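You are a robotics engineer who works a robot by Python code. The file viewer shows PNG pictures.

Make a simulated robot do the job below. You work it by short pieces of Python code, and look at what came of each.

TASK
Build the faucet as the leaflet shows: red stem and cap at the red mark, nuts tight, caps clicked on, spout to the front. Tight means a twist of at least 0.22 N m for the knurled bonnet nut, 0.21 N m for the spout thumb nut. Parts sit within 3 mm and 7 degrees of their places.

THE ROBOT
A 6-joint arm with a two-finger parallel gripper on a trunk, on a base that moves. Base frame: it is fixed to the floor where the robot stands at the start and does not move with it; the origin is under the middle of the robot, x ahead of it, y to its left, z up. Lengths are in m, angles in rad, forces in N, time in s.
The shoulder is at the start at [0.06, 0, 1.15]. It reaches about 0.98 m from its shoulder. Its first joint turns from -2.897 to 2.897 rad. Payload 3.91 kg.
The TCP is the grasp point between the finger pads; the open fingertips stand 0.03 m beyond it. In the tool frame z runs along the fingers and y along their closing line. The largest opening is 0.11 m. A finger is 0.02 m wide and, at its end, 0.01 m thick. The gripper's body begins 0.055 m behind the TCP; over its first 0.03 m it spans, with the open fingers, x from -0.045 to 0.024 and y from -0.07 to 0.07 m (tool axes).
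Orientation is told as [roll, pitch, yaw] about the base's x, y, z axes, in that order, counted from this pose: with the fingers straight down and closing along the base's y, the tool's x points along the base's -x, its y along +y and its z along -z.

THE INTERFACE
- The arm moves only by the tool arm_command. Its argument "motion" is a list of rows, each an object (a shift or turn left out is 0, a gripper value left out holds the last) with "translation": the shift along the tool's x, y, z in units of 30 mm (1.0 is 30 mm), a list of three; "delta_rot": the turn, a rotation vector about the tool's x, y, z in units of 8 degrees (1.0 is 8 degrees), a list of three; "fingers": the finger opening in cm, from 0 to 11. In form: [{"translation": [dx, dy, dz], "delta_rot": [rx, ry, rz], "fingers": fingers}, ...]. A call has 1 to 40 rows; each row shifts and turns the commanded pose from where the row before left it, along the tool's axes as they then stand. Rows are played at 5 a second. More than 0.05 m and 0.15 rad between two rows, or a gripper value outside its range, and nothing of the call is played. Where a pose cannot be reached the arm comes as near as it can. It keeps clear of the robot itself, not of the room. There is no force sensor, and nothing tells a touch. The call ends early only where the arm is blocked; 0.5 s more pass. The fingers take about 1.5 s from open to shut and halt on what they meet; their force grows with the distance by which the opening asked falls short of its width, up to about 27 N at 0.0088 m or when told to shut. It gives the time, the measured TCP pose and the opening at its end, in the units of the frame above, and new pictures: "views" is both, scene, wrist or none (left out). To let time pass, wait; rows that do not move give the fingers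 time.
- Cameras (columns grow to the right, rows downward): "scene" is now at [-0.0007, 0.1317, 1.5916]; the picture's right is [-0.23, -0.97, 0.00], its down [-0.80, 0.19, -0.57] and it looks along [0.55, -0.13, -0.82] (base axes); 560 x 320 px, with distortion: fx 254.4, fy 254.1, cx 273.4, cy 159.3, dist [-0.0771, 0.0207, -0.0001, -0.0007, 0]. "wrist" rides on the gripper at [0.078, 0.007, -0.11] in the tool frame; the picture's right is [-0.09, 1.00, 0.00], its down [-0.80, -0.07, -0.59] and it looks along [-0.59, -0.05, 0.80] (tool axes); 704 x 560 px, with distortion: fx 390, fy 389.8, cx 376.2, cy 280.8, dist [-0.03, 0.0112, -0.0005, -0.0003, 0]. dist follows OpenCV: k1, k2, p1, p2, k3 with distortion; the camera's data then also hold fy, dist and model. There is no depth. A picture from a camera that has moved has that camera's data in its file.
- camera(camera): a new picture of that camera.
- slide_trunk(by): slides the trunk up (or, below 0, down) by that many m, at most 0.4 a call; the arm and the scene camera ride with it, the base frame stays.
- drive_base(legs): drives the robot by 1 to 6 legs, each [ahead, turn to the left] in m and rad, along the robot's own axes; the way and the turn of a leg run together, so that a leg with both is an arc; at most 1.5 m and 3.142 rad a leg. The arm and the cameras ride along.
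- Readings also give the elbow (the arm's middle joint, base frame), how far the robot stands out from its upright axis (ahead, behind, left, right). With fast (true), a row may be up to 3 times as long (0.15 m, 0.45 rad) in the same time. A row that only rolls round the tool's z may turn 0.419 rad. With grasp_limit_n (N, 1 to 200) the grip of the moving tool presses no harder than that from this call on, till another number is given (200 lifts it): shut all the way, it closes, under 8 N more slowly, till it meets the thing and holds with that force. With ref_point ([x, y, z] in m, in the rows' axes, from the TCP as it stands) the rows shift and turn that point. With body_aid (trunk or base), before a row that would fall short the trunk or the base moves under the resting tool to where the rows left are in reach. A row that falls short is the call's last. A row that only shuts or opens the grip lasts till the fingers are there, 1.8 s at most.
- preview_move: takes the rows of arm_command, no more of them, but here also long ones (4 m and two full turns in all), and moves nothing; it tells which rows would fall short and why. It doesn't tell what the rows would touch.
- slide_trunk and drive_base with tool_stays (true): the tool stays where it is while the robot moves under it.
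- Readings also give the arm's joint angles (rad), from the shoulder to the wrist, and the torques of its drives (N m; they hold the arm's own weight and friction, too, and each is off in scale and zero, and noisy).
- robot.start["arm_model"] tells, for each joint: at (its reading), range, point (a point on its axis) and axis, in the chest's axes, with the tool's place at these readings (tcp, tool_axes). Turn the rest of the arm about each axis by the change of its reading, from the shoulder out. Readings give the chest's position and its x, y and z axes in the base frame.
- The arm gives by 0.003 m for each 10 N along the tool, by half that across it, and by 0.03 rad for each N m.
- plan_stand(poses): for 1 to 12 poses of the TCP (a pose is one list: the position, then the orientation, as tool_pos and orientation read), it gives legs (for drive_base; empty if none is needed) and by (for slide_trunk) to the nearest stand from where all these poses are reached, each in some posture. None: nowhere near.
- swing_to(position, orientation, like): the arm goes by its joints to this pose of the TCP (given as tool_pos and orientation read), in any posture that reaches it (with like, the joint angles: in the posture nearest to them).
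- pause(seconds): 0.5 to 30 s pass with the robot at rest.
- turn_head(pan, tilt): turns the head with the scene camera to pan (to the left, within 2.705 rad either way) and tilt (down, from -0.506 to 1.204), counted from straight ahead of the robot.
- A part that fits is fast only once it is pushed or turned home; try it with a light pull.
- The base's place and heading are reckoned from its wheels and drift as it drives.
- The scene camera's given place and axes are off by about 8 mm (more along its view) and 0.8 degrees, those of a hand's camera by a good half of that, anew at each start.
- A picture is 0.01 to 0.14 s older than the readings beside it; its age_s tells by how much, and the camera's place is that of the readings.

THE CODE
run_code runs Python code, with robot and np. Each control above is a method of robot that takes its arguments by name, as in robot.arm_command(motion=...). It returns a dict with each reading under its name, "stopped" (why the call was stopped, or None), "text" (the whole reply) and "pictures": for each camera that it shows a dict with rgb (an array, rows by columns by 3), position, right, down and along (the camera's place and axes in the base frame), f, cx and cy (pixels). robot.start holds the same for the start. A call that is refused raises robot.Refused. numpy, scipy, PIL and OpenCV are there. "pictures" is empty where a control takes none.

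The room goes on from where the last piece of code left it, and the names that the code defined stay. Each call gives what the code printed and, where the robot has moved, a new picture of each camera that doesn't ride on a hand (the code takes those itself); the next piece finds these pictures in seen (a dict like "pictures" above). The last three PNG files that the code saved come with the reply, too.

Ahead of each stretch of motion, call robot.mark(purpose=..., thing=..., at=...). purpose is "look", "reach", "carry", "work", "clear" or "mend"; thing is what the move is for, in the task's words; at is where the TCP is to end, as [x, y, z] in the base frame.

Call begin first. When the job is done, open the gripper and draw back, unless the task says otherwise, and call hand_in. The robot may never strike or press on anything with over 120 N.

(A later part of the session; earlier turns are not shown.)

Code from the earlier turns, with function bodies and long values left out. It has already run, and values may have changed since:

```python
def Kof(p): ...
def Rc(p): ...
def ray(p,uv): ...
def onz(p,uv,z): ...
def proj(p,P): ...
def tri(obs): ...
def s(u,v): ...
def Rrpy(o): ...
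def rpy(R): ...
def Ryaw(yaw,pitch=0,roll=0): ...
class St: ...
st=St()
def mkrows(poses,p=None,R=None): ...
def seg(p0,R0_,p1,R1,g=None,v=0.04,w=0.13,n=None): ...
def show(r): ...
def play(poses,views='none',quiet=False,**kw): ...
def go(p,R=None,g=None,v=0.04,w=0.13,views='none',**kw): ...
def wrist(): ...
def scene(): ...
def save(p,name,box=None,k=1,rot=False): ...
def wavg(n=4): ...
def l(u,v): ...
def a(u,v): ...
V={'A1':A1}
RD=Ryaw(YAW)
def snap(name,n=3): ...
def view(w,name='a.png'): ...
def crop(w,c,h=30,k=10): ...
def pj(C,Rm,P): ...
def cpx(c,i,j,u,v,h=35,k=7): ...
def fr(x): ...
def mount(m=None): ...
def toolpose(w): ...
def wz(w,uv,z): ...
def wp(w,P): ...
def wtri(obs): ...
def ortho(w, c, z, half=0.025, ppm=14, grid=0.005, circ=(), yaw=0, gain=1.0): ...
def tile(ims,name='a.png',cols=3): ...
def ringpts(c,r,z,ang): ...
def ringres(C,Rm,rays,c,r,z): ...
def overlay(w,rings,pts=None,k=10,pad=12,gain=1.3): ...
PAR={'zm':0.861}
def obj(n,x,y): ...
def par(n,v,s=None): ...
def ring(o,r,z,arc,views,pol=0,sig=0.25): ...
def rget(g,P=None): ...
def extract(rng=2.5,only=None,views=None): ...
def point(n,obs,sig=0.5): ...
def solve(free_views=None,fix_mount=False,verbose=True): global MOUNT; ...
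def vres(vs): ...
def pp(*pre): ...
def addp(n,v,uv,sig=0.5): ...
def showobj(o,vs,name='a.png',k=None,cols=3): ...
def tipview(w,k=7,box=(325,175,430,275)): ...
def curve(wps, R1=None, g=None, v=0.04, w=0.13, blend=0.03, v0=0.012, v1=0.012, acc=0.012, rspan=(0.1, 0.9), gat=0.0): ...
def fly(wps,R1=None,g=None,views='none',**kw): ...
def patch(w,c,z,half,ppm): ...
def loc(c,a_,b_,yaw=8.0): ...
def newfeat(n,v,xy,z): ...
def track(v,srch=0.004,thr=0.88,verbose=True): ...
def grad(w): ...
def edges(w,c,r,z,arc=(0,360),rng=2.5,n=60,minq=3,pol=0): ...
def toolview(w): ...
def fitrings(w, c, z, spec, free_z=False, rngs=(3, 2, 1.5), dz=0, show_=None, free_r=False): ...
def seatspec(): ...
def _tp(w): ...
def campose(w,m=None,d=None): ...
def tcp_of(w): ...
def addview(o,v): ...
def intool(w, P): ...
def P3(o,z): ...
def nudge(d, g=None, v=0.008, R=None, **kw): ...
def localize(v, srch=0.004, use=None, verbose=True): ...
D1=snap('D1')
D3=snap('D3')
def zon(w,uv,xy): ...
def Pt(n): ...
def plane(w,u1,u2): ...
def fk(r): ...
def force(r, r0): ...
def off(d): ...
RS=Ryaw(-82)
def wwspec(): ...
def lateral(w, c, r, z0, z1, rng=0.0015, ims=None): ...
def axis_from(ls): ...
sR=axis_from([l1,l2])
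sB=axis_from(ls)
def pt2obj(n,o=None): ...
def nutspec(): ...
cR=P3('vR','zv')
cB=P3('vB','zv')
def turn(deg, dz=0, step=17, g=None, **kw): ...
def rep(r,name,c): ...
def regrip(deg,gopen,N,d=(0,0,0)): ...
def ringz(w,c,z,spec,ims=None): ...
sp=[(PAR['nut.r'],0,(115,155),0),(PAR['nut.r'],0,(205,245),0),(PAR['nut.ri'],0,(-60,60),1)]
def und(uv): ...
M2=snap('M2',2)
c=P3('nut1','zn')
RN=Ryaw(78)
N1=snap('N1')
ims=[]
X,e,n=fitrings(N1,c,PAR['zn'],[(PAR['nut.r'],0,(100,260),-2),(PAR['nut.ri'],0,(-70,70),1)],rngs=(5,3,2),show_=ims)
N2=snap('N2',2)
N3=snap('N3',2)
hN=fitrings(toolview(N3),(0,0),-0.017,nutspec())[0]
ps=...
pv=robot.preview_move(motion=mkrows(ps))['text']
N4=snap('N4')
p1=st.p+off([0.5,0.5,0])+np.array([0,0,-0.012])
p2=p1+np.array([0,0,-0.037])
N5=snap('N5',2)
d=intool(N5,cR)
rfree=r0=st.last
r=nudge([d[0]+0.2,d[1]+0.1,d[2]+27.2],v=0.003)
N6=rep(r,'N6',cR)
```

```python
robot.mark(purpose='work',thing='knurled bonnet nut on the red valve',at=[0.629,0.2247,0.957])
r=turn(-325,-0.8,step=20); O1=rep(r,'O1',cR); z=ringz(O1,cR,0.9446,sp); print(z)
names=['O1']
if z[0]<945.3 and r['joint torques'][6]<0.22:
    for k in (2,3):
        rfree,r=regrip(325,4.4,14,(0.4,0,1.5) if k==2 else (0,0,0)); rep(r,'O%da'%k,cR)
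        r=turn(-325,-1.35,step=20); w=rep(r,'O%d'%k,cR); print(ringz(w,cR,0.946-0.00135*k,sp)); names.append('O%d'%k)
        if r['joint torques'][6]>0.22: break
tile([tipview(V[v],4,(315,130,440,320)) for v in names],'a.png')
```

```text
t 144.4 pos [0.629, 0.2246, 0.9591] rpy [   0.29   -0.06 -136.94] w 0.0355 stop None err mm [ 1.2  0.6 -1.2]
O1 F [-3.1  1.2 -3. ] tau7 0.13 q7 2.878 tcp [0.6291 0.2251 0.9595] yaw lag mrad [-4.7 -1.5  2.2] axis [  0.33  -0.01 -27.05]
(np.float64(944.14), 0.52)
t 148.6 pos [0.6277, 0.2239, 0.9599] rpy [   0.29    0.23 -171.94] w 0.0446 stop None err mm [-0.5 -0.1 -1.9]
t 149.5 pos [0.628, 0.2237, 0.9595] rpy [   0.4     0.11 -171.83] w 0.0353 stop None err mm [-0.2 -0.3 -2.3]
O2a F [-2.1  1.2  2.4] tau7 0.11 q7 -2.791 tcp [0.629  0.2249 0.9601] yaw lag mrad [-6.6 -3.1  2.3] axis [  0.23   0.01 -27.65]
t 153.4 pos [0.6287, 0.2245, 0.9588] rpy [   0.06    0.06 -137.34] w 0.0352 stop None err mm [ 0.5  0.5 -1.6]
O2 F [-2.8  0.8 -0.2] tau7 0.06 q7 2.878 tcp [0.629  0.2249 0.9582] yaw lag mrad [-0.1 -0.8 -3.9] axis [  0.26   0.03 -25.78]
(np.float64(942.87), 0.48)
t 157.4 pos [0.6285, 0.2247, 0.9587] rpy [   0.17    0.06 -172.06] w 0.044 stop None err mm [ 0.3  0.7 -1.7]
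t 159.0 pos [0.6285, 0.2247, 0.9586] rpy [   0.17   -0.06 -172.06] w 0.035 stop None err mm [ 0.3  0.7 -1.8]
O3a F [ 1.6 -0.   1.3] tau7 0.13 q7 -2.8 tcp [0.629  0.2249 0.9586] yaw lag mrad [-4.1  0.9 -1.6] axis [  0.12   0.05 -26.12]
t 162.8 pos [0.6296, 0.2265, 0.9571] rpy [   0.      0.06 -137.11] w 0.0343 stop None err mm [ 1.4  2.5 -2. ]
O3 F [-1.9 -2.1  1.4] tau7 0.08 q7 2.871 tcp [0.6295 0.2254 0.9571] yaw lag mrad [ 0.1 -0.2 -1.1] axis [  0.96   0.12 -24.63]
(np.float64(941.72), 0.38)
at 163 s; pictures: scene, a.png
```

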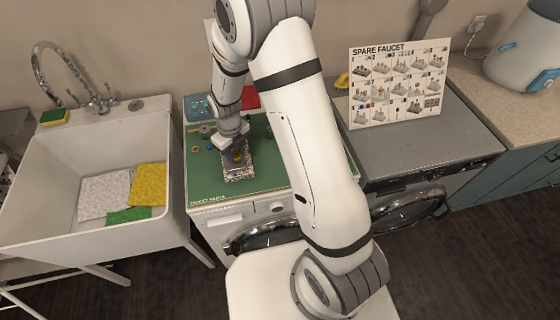

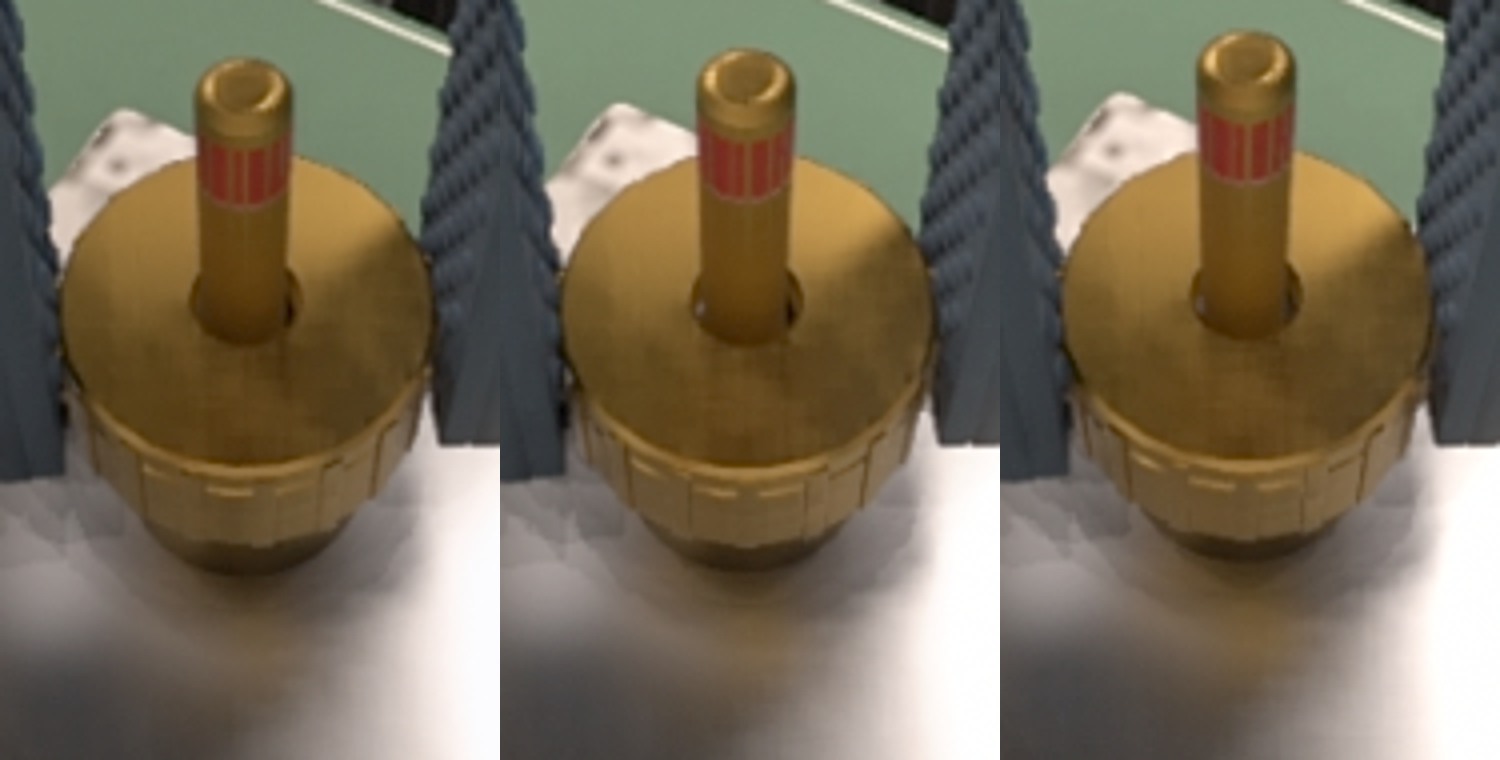

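```python
rfree,r=regrip(230,4.4,200,(0,0,0)); rep(r,'P0',cR); names=['P0']; tot=0
for k,dg in enumerate((40,30,25,20,20,20,20,20,15,15)):
    t7=r['joint torques'][6]
    if t7>0.2: dg=10
    r=turn(-dg,-dg/360*1.5,step=14 if dg>10 else 5); tot+=dg; rep(r,'P%d'%(k+1),cR); names.append('P%d'%(k+1))
    if r['joint torques'][6]>0.42: break
print(tot)
tile([tipview(V[v],3,(315,130,440,320)) for v in names],'a.png',cols=4)
```

```text
t 166.2 pos [0.6276, 0.2255, 0.958] rpy [-0.11  0.06 93.05] w 0.0436 stop None err mm [-0.6  1.5 -1.1]
t 166.9 pos [0.6273, 0.2235, 0.9565] rpy [-0.29  0.17 92.82] w 0.0349 stop None err mm [-0.9 -0.5 -2.6]
P0 F [-2.8  0.9  2.3] tau7 0.16 q7 -1.138 tcp [0.6286 0.224  0.9572] yaw lag mrad [-1.  -5.5 -2.1] axis [  0.76  -0.17 -24.75]
t 168.0 pos [0.6273, 0.2236, 0.9563] rpy [-0.29  0.17 52.71] w 0.0349 stop None err mm [-0.9 -0.4 -2.6]
P1 F [-2.9  1.2  2.2] tau7 0.16 q7 -0.433 tcp [0.6283 0.2243 0.9571] yaw lag mrad [-3.7 -2.5 -4.2] axis [  0.71  -0.1  -24.61]
t 168.9 pos [0.6273, 0.2237, 0.9562] rpy [-0.34  0.   22.63] w 0.0349 stop None err mm [-0.9 -0.3 -2.6]
P2 F [-3.   1.1  2.3] tau7 0.16 q7 0.093 tcp [0.6281 0.2246 0.9568] yaw lag mrad [-4.3 -1.7 -5.3] axis [  0.74  -0.13 -24.41]
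t 169.7 pos [0.6273, 0.2238, 0.9561] rpy [-0.34 -0.06 -2.18] w 0.0349 stop None err mm [-0.9 -0.2 -2.6]
P3 F [-3.   0.5  0.7] tau7 0.17 q7 0.525 tcp [0.6282 0.225  0.9566] yaw lag mrad [-5.7  0.2 -3. ] axis [  0.69  -0.11 -24.12]
t 170.7 pos [0.6271, 0.2238, 0.956] rpy [ -0.17  -0.23 -22.06] w 0.0351 stop None err mm [-1.1 -0.2 -2.6]
P4 F [-2.8  0.6  3.1] tau7 0.32 q7 0.876 tcp [0.6282 0.2252 0.9566] yaw lag mrad [-4.4 -2.9  0.4] axis [  0.67  -0.09 -24.12]
t 171.4 pos [0.6275, 0.2257, 0.9564] rpy [ -0.23  -0.46 -31.57] w 0.0351 stop None err mm [-0.7  1.7 -2.1]
P5 F [-1.3  0.1  3. ] tau7 0.36 q7 1.047 tcp [0.6274 0.2258 0.9566] yaw lag mrad [-7.  -4.4  7.7] axis [  1.68  -0.09 -24.21]
t 172.2 pos [0.628, 0.2254, 0.9567] rpy [  0.06  -0.17 -42.23] w 0.0348 stop None err mm [-0.2  1.4 -1.8]
P6 F [-2.6  0.7  3.2] tau7 0.1 q7 1.227 tcp [0.6281 0.2255 0.9572] yaw lag mrad [-1.5 -4.2 -2.8] axis [  0.99  -0.07 -24.72]
t 172.9 pos [0.628, 0.2258, 0.9566] rpy [  0.    -0.34 -61.13] w 0.0352 stop None err mm [-0.2  1.8 -1.8]
P7 F [-1.2 -0.6 -1. ] tau7 0.52 q7 1.559 tcp [0.6282 0.226  0.9571] yaw lag mrad [-4.9 -3.4 16.4] axis [  1.27  -0.04 -24.71]
155
at 173 s; pictures: scene, a.png
```

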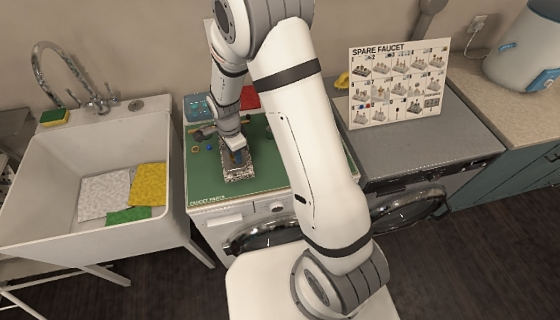

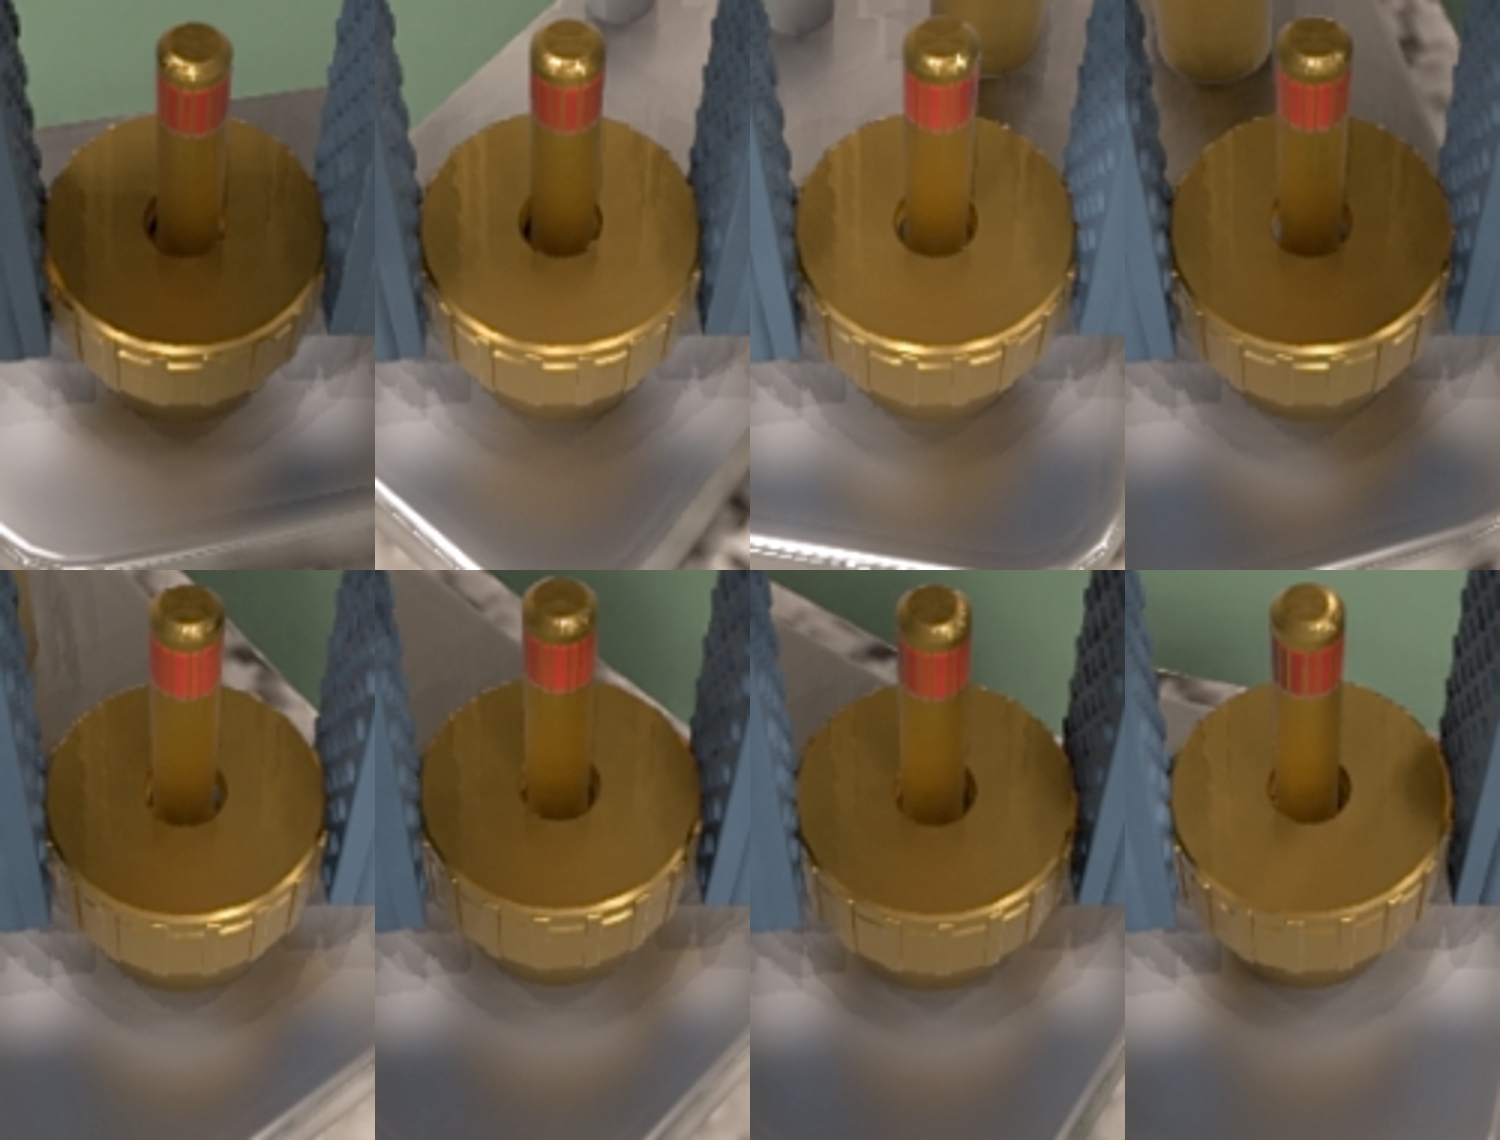

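```python
robot.mark(purpose='clear',thing='knurled bonnet nut on the red valve',at=[0.629,0.225,1.03])
r=play([(st.p,st.R,5.6)],grasp_limit_n=16)
P8=snap('P8',2); localize('P8'); print('nut top',ringz(P8,cR,0.9415,sp))
c=Pt('slv2')
robot.mark(purpose='reach',thing='chrome sleeve',at=[c[0],c[1],0.908])
r=fly([[st.p[0],st.p[1],1.04],[c[0]+0.0008,c[1]-0.001,1.03],[c[0]+0.0008,c[1]-0.001,0.945]],RS,blend=0.028,v1=0.008,rspan=(0.15,0.8),w=0.14)
Q1=snap('Q1'); view(Q1,'a.png'); localize('Q1')
R_=[(0.0225,0.862),(0.0225,0.897),(0.005,0.901)]
tile([overlay(w,[(c,r_,z_) for r_,z_ in R_],k=k,pad=8) for w,k in ((Q1,5),(D3,5))]+[overlay(D1,[(Pt('slv1'),r_,z_) for r_,z_ in R_],k=3,pad=8)],'b.png')
```

```text
t 173.6 pos [0.6269, 0.2253, 0.9583] rpy [  0.06  -0.23 -62.28] w 0.0558 stop None err mm [-1.3  1.3 -0.1]
P8 patches 6 rms 0.33 | P8 fit-cam [-1.1  0.5 -0.2] [1.3 0.9 0.5] fit-read [ 1.1 -0.  -0.5] fit-cmd [-0.3  1.2 -0.6] [-3.9 -2.9 -4.2]
nut top (np.float64(941.51), 0.58)
t 176.2 pos [0.7902, 0.3439, 0.9441] rpy [ -0.06   0.06 -82.05] w 0.0558 stop None err mm [ 0.2 -0.3 -0.9]
Q1 patches 2 rms 0.29 | Q1 fit-cam [-0.8  0.4  0.3] [0.4 1.9 0.7] fit-read [ 0.4  0.5 -1. ] fit-cmd [ 0.6  0.2 -1.9] [ 0.9 -0.6 -1.6]
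at 176 s; pictures: scene, a.png, b.png
```

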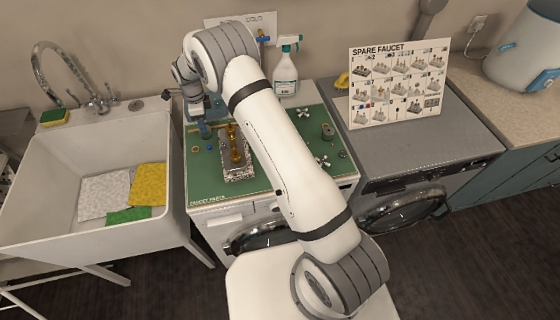

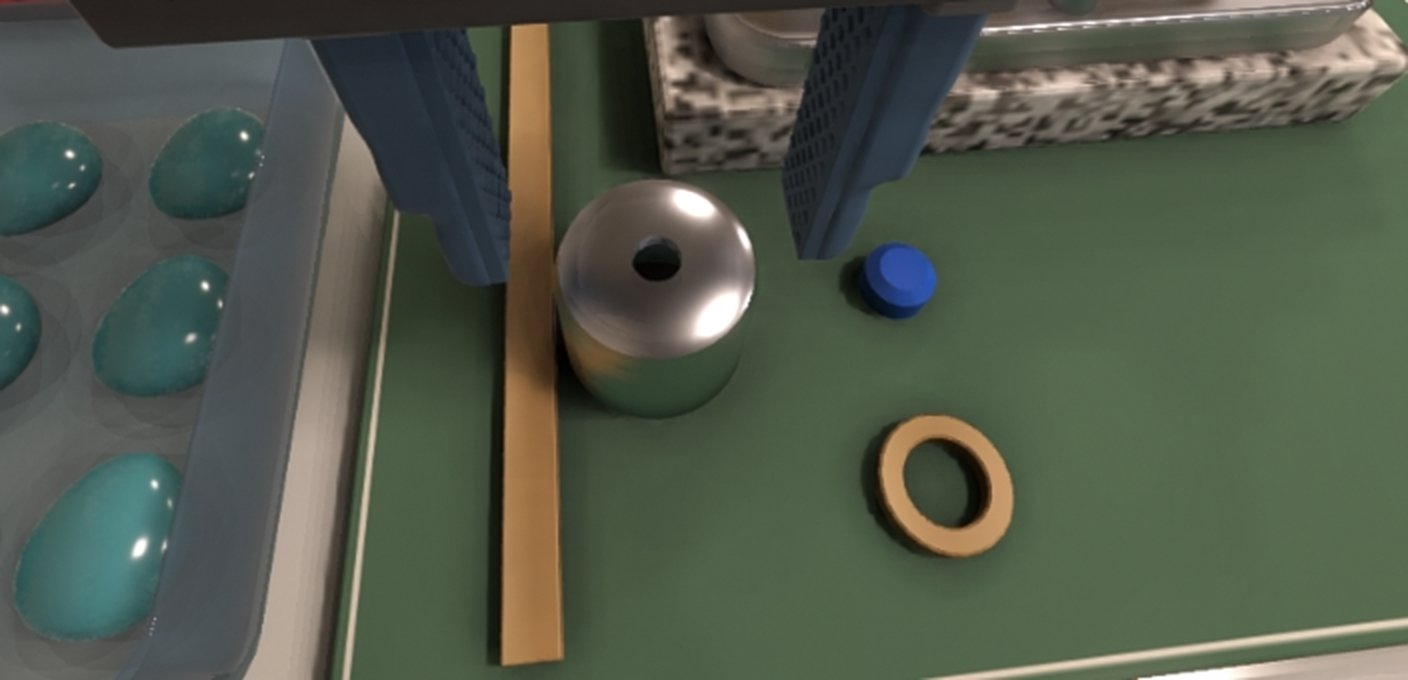

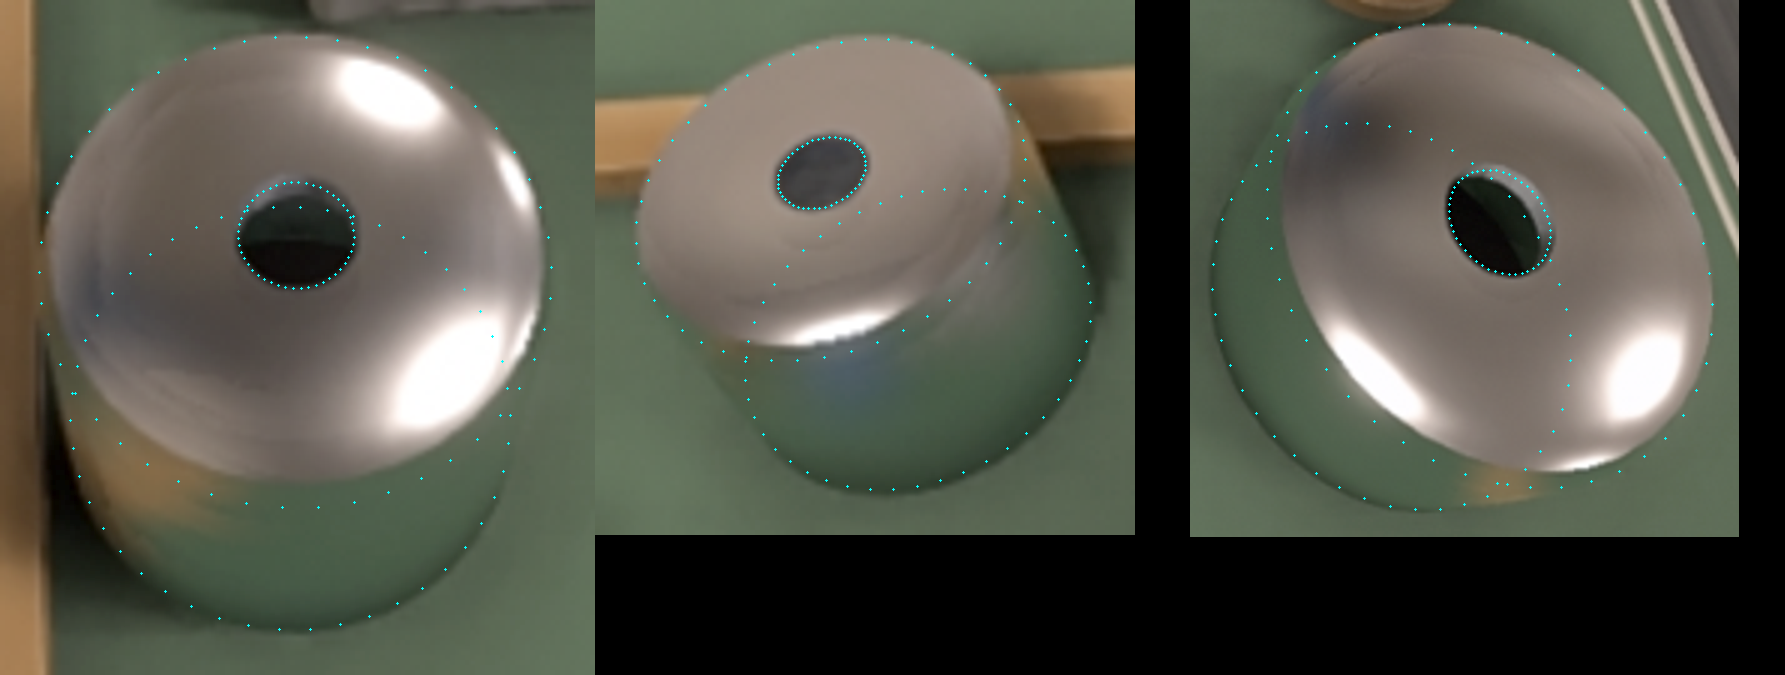

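```python
def slvspec(): return [(0.0052,0,(-75,75),1)]
X,e,n=fitrings(Q1,c,0.901,slvspec()); d=intool(Q1,X); print(X,e,n,d)
r=fly([st.p+off([d[0],d[1],0])+np.array([0,0,(d[2]+7)/1e3])],RS,v=0.015,v0=0.01,v1=0.006)
r=play([(st.p,st.R,0)],grasp_limit_n=14)
Q3=snap('Q3',2); ims=[]
assert 0.042<r['gripper_width']<0.047
print(fitrings(toolview(Q3),(0,0),-0.007,slvspec(),show_=ims))
robot.mark(purpose='carry',thing='chrome sleeve onto the blue valve',at=[0.7475,0.243,0.958])
RM=Ryaw(-37)
r=fly([[st.p[0],st.p[1],1.05],[0.7480,0.2423,1.055],[0.7480,0.2423,1.032]],RM,blend=0.025,v0=0.008,v1=0.006,rspan=(0.2,0.85),w=0.14)
Q4=snap('Q4'); view(Q4,'a.png'); localize('Q4')
hS=fitrings(toolview(Q4),(0,0),-0.007,slvspec(),show_=ims); print(hS)
print('stem in tool',intool(Q4,[*sB,0.976]),'valve',intool(Q4,cB))
tile(ims,'b.png')
```

```text
[0.7892 0.3451 0.901 ] 0.15 30 [ -0.79  -1.38 -42.12]
t 177.3 pos [0.7881, 0.3442, 0.9083] rpy [ -0.06   0.06 -82.05] w 0.0558 stop None err mm [-0.5 -0.6 -1.6]
t 178.7 pos [0.7885, 0.3444, 0.9086] rpy [ -0.06   0.06 -82.05] w 0.0449 stop None err mm [-0.1 -0.4 -1.3]
(array([-0.0008,  0.0002, -0.007 ]), 0.01, 3)
t 181.3 pos [0.7482, 0.2425, 1.031] rpy [  0.11  -0.17 -37.07] w 0.0449 stop None err mm [ 0.2  0.2 -1. ]
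Q4 patches 13 rms 0.53 | Q4 fit-cam [ 0.8  0.1 -0.1] [-0.5  0.1  0.2] fit-read [-0.   0.5 -0.9] fit-cmd [ 0.2  0.7 -1.9] [ 0.8 -3.7 -2.4]
(array([-0.0005,  0.0003, -0.007 ]), 0.59, 16)
stem in tool [ -0.8   -0.09 -54.1 ] valve [ -0.8   -0.63 -97.66]
at 181 s; pictures: scene, a.png, b.png
```

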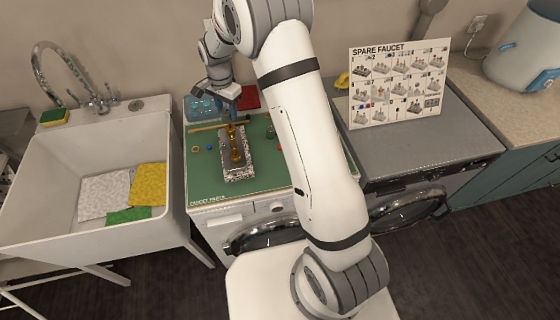

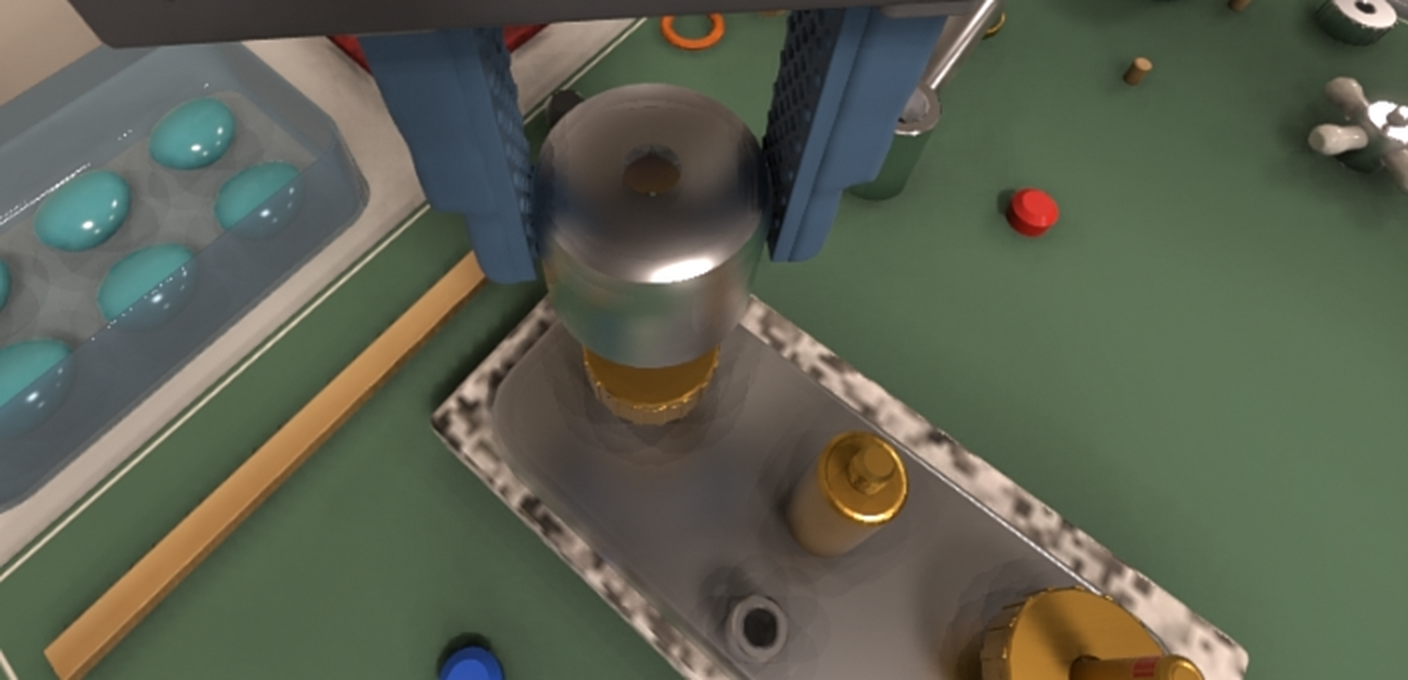

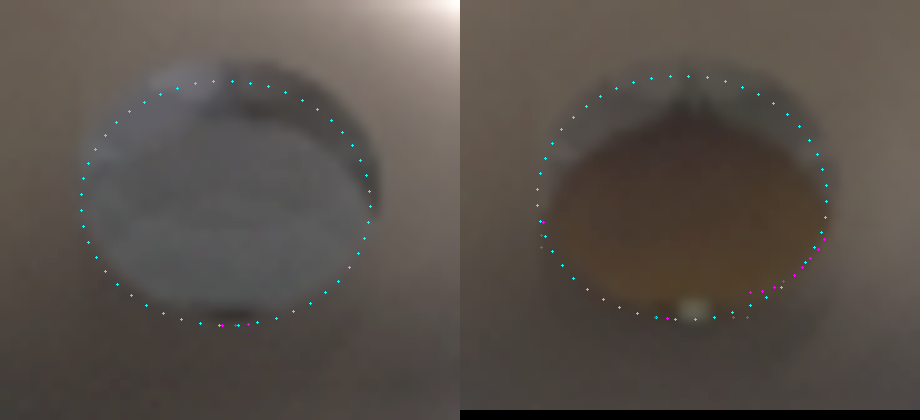

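```python
rfree=st.last
p1=st.p+off([-0.5,-0.35,0])+np.array([0,0,-0.012]); p2=p1+np.array([0,0,-0.030]); p3=p2+np.array([0,0,-0.024])
r=play(seg(st.p,st.R,p1,st.R,n=2)+seg(p1,st.R,p2,st.R,n=3)+seg(p2,st.R,p3,st.R,n=4)); Q5=rep(r,'Q5',cB)
assert force(r,rfree)[0][2]>-4
rfree=st.last; d=intool(Q5,cB)
r=nudge([np.clip(d[0]+0.2,-1,1),np.clip(d[1]-0.1,-1,1),-9.0],v=0.003); Q6=rep(r,'Q6',cB)
tile([tipview(V[v],4,(300,110,455,320)) for v in ('Q5','Q6')],'a.png')
```

```text
t 183.5 pos [0.7468, 0.2425, 0.964] rpy [  0.11  -0.23 -37.18] w 0.0449 stop None err mm [-0.6  0.2 -2. ]
Q5 F [-1.  -0.2  2. ] tau7 0.09 q7 1.061 tcp [0.7466 0.2431 0.9643] yaw lag mrad [-0.6 -4.1 -2.9] axis [  0.67   0.44 -31.84]
t 184.4 pos [0.748, 0.2417, 0.9572] rpy [  0.11  -0.23 -37.18] w 0.0449 stop None err mm [-0.3 -0.4  0.2]
Q6 F [ 0.8 -0.9 -4.9] tau7 0.02 q7 1.059 tcp [0.7474 0.2427 0.9571] yaw lag mrad [ 0.1 -3.8 -3. ] axis [ -0.22   0.28 -24.7 ]
at 184 s; pictures: scene, a.png
```

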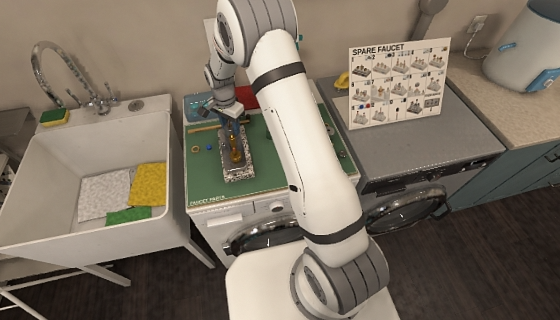

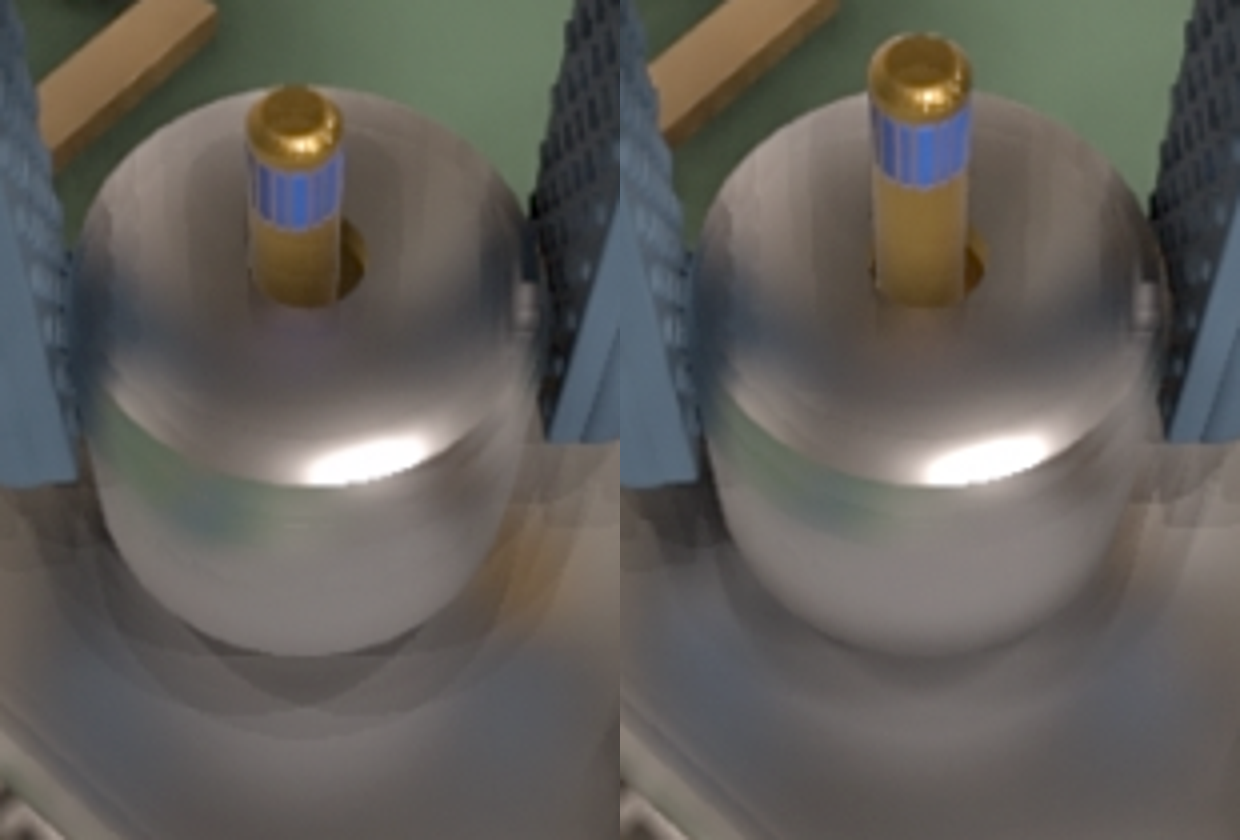

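```python
robot.mark(purpose='clear',thing='chrome sleeve on the blue valve',at=[0.748,0.242,1.03])
r=play([(st.p+np.array([0,0,0.001]),st.R,5.6)])
Q7=snap('Q7',2); localize('Q7')
c=Pt('slv1')
robot.mark(purpose='reach',thing='second chrome sleeve',at=[c[0],c[1],0.908])
r=fly([[st.p[0],st.p[1],1.04],[c[0]+0.0002,c[1]-0.001,1.02],[c[0]+0.0002,c[1]-0.001,0.945]],RD,blend=0.028,v1=0.008,rspan=(0.15,0.8),w=0.14)
R1_=snap('R1'); view(R1_,'a.png'); localize('R1'); ims=[]
X,e,n=fitrings(R1_,c,0.901,slvspec(),rngs=(5,3,2),show_=ims); d=intool(R1_,X); print(X,e,n,d)
tile(ims+[tipview(Q7,4,(300,110,455,320))],'b.png')
```

```text
t 185.2 pos [0.747, 0.2415, 0.9555] rpy [  0.11  -0.11 -37.18] w 0.0561 stop None err mm [-1.3 -0.6 -2.5]
Q7 patches 1 rms 0.45 | Q7 fit-cam [1.8 1.1 0.8] [ 0.1 -0.4  0.1] fit-read [0.4 1.1 0.4] fit-cmd [-0.9  0.5 -2.1] [ 1.5 -3.6 -3.4]
t 188.7 pos [0.7401, -0.1118, 0.9447] rpy [-0.17 -0.11  7.73] w 0.0561 stop None err mm [-1.6 -1.1 -0.3]
R1 patches 0 rms None | R1 fit-cam [ 0.1 -0.1 -0. ] [-0.4 -1.  -0.4] fit-read [-0.1  0.1  0. ] fit-cmd [-1.7 -1.  -0.3] [-2.3 -1.4 -4.3]
[ 0.7423 -0.1103  0.901 ] 0.15 30 [  2.36   1.16 -43.73]
at 189 s; pictures: scene, a.png, b.png
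```

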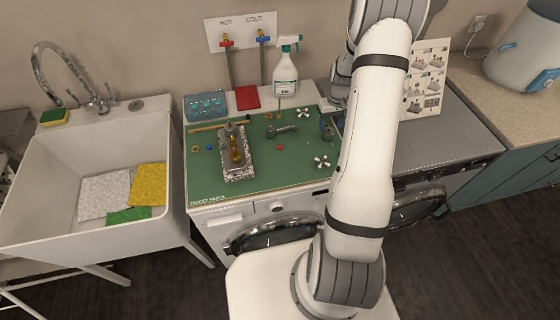

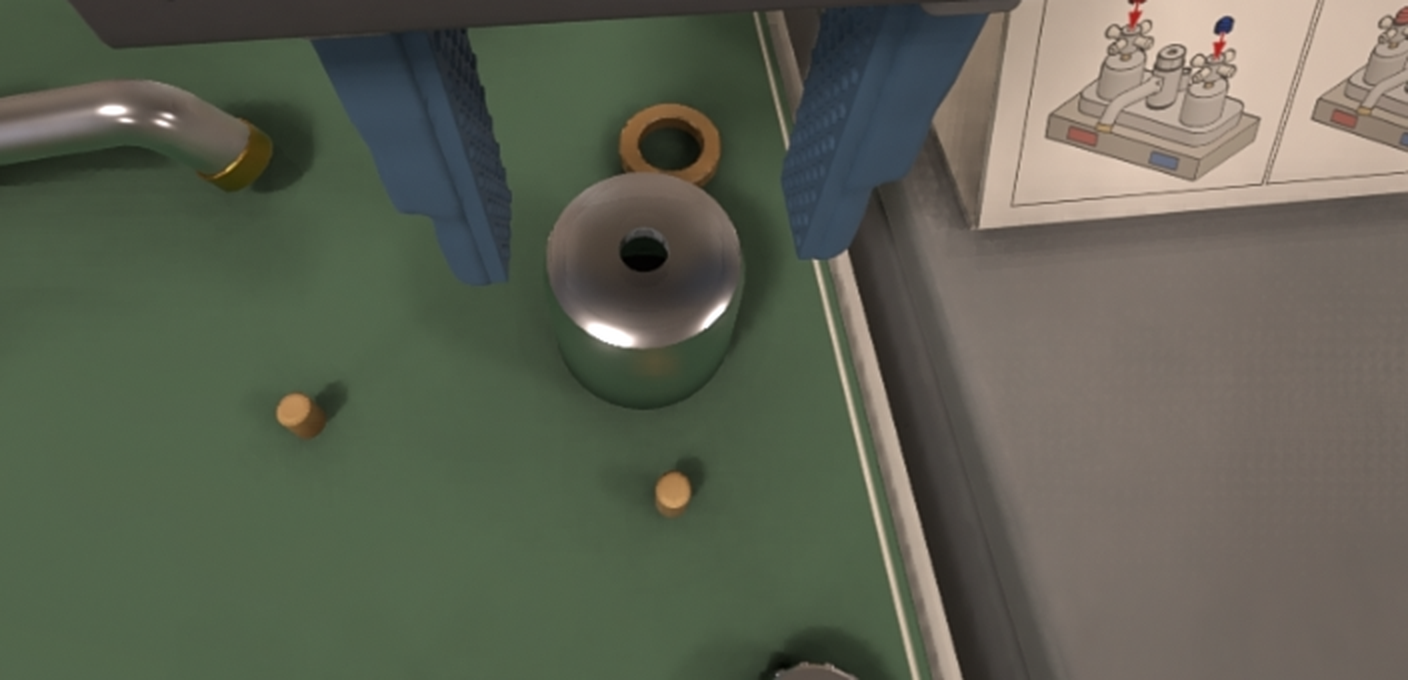

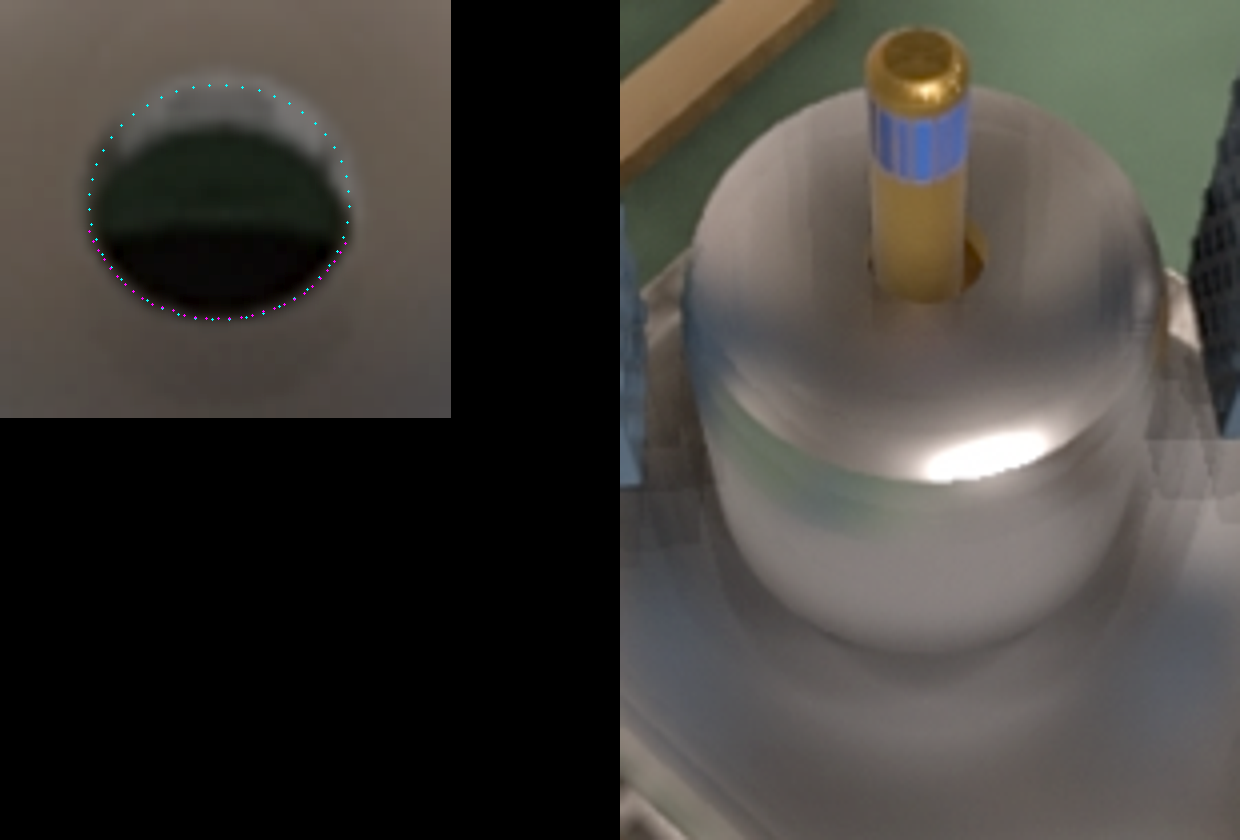

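```python
ls=[lateral(V[v],cR,0.004,0.960,0.971) for v in ('P0','P2','P3','P8')]; print([np.round(l_[2:],5) for l_ in ls]); sR=axis_from(ls); print('red stem',sR,(sR-cR[:2])*1e3)
ls=[lateral(V[v],cB,0.004,0.960,0.971) for v in ('L1','L2','M2','Q6')]; print([np.round(l_[2:],5) for l_ in ls]); sB=axis_from(ls); print('blue stem',sB,(sB-cB[:2])*1e3)
r=fly([st.p+off([d[0]-0.4,d[1]-0.3,0])+np.array([0,0,(d[2]+7)/1e3])],RD,v=0.015,v0=0.01,v1=0.006)
R2=snap('R2',2); ims=[]; print(fitrings(toolview(R2),(0,0),-0.007,slvspec(),show_=ims))
r=play([(st.p,st.R,0)],grasp_limit_n=14)
assert 0.042<r['gripper_width']<0.047
robot.mark(purpose='carry',thing='chrome sleeve onto the red valve',at=[0.629,0.2247,0.957])
r=fly([[st.p[0],st.p[1],1.0],[0.66,0.13,1.05],[0.630,0.2238,1.055],[0.630,0.2238,1.032]],RD,blend=0.04,v0=0.008,v1=0.006)
R4=snap('R4'); view(R4,'a.png'); localize('R4')
hS=fitrings(toolview(R4),(0,0),-0.007,[(0.0052,0,(-75,75),0)],show_=ims); print(hS)
print('stem in tool',intool(R4,[*sR,0.976]),'valve',intool(R4,cR))
tile(ims,'b.png')
```

```text
[array([ 0.0039, -0.0003]), array([ 0.004 , -0.0001]), array([0.0039, 0.0002]), array([0.0037, 0.0006])]
red stem [0.6294 0.2248] [0.4925 0.1082]
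[array([ 0.0039, -0.0003]), array([ 0.004 , -0.0003]), array([0.004 , 0.0003]), array([0.004 , 0.0004])]
blue stem [0.7478 0.2434] [0.2574 0.2958]
t 189.8 pos [0.7415, -0.11, 0.907] rpy [-0.17 -0.06  7.73] w 0.0561 stop None err mm [-2.  -0.4 -1.3]
(array([ 0.0008, -0.0005, -0.007 ]), 0.23, 30)
t 191.0 pos [0.7418, -0.1101, 0.9074] rpy [-0.17 -0.06  7.73] w 0.0451 stop None err mm [-1.7 -0.5 -0.9]
t 194.3 pos [0.6302, 0.225, 1.0314] rpy [-0.17 -0.06  7.73] w 0.0451 stop None err mm [ 0.2  1.2 -0.6]
R4 patches 14 rms 0.42 | R4 fit-cam [ 1.4 -0.3 -0.3] [-0.9 -0.9  0.4] fit-read [-0.4  0.2 -0.6] fit-cmd [-0.2  1.4 -1.2] [-1.9 -0.8 -3.1]
(array([ 0.0003, -0.0001, -0.007 ]), 0.4, 30)
stem in tool [ -0.53  -0.23 -54.82] valve [ -1.05  -0.19 -98.38]
at 194 s; pictures: scene, a.png, b.png
```

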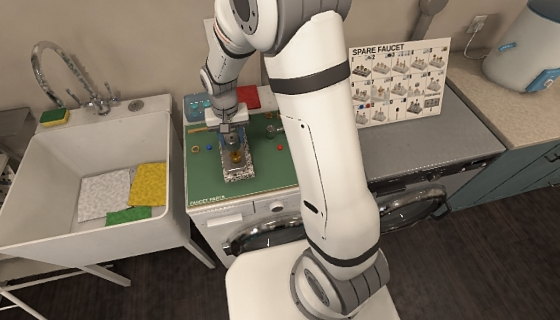

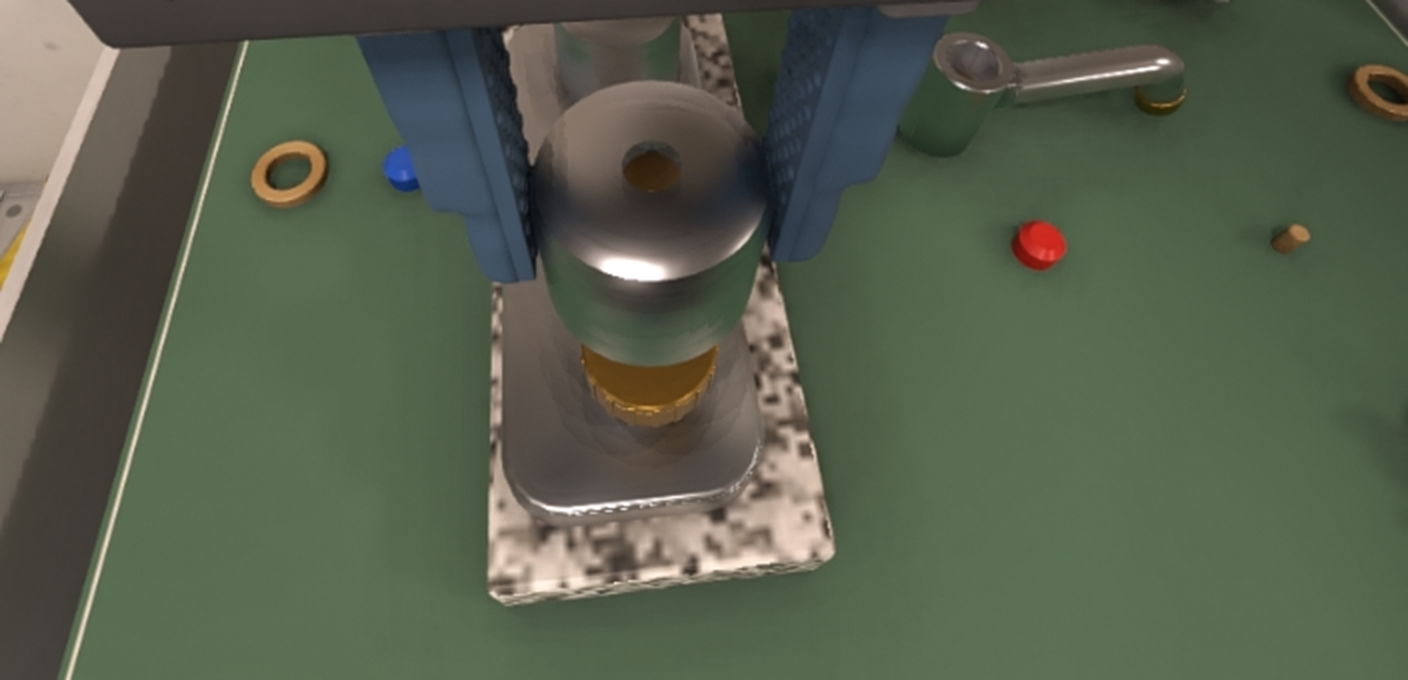

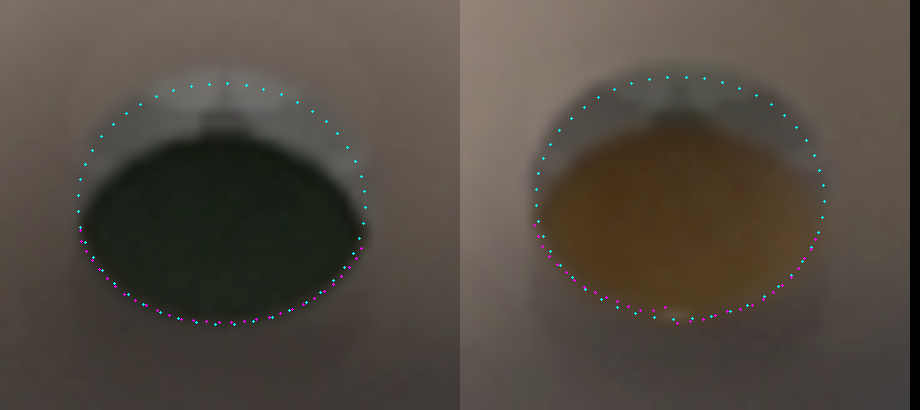

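```python
rfree=st.last
p1=st.p+off([-1.2,-0.1,0])+np.array([0,0,-0.012]); p2=p1+np.array([0,0,-0.030]); p3=p2+np.array([0,0,-0.026])
r=play(seg(st.p,st.R,p1,st.R,n=2)+seg(p1,st.R,p2,st.R,n=3)+seg(p2,st.R,p3,st.R,n=4)); R5=rep(r,'R5',cR)
assert force(r,rfree)[0][2]>-4
rfree=st.last; d=intool(R5,cR)
r=nudge([np.clip(d[0]-0.3,-1,1),np.clip(d[1]+0.1,-1,1),d[2]+22.0],v=0.003); R6=rep(r,'R6',cR)
tile([tipview(V[v],4,(300,110,455,320)) for v in ('R5','R6')],'a.png')
c=Pt('oring'); tile([overlay(V[v],[(c,0.0148,0.864),(c,0.0105,0.864)],k=7,pad=8) for v in ('I1','D3','D6')],'b.png')
```

```text
t 196.5 pos [0.6282, 0.2239, 0.963] rpy [-0.17 -0.06  7.73] w 0.0451 stop None err mm [-0.6  0.4 -1. ]
R5 F [-1.3 -0.7  3.1] tau7 0.05 q7 0.344 tcp [0.6283 0.2242 0.9622] yaw lag mrad [-1.6  0.  -3.9] axis [  0.65   0.46 -29.77]
t 197.4 pos [0.6288, 0.2251, 0.9559] rpy [-0.17 -0.06  7.73] w 0.0451 stop None err mm [-0.3  1.  -0.3]
R6 F [ 0.8  0.1 -3.7] tau7 0.06 q7 0.344 tcp [0.6287 0.2245 0.9557] yaw lag mrad [-2.8 -0.6 -4.3] axis [  0.23   0.22 -23.27]
at 197 s; pictures: scene, a.png, b.png
```

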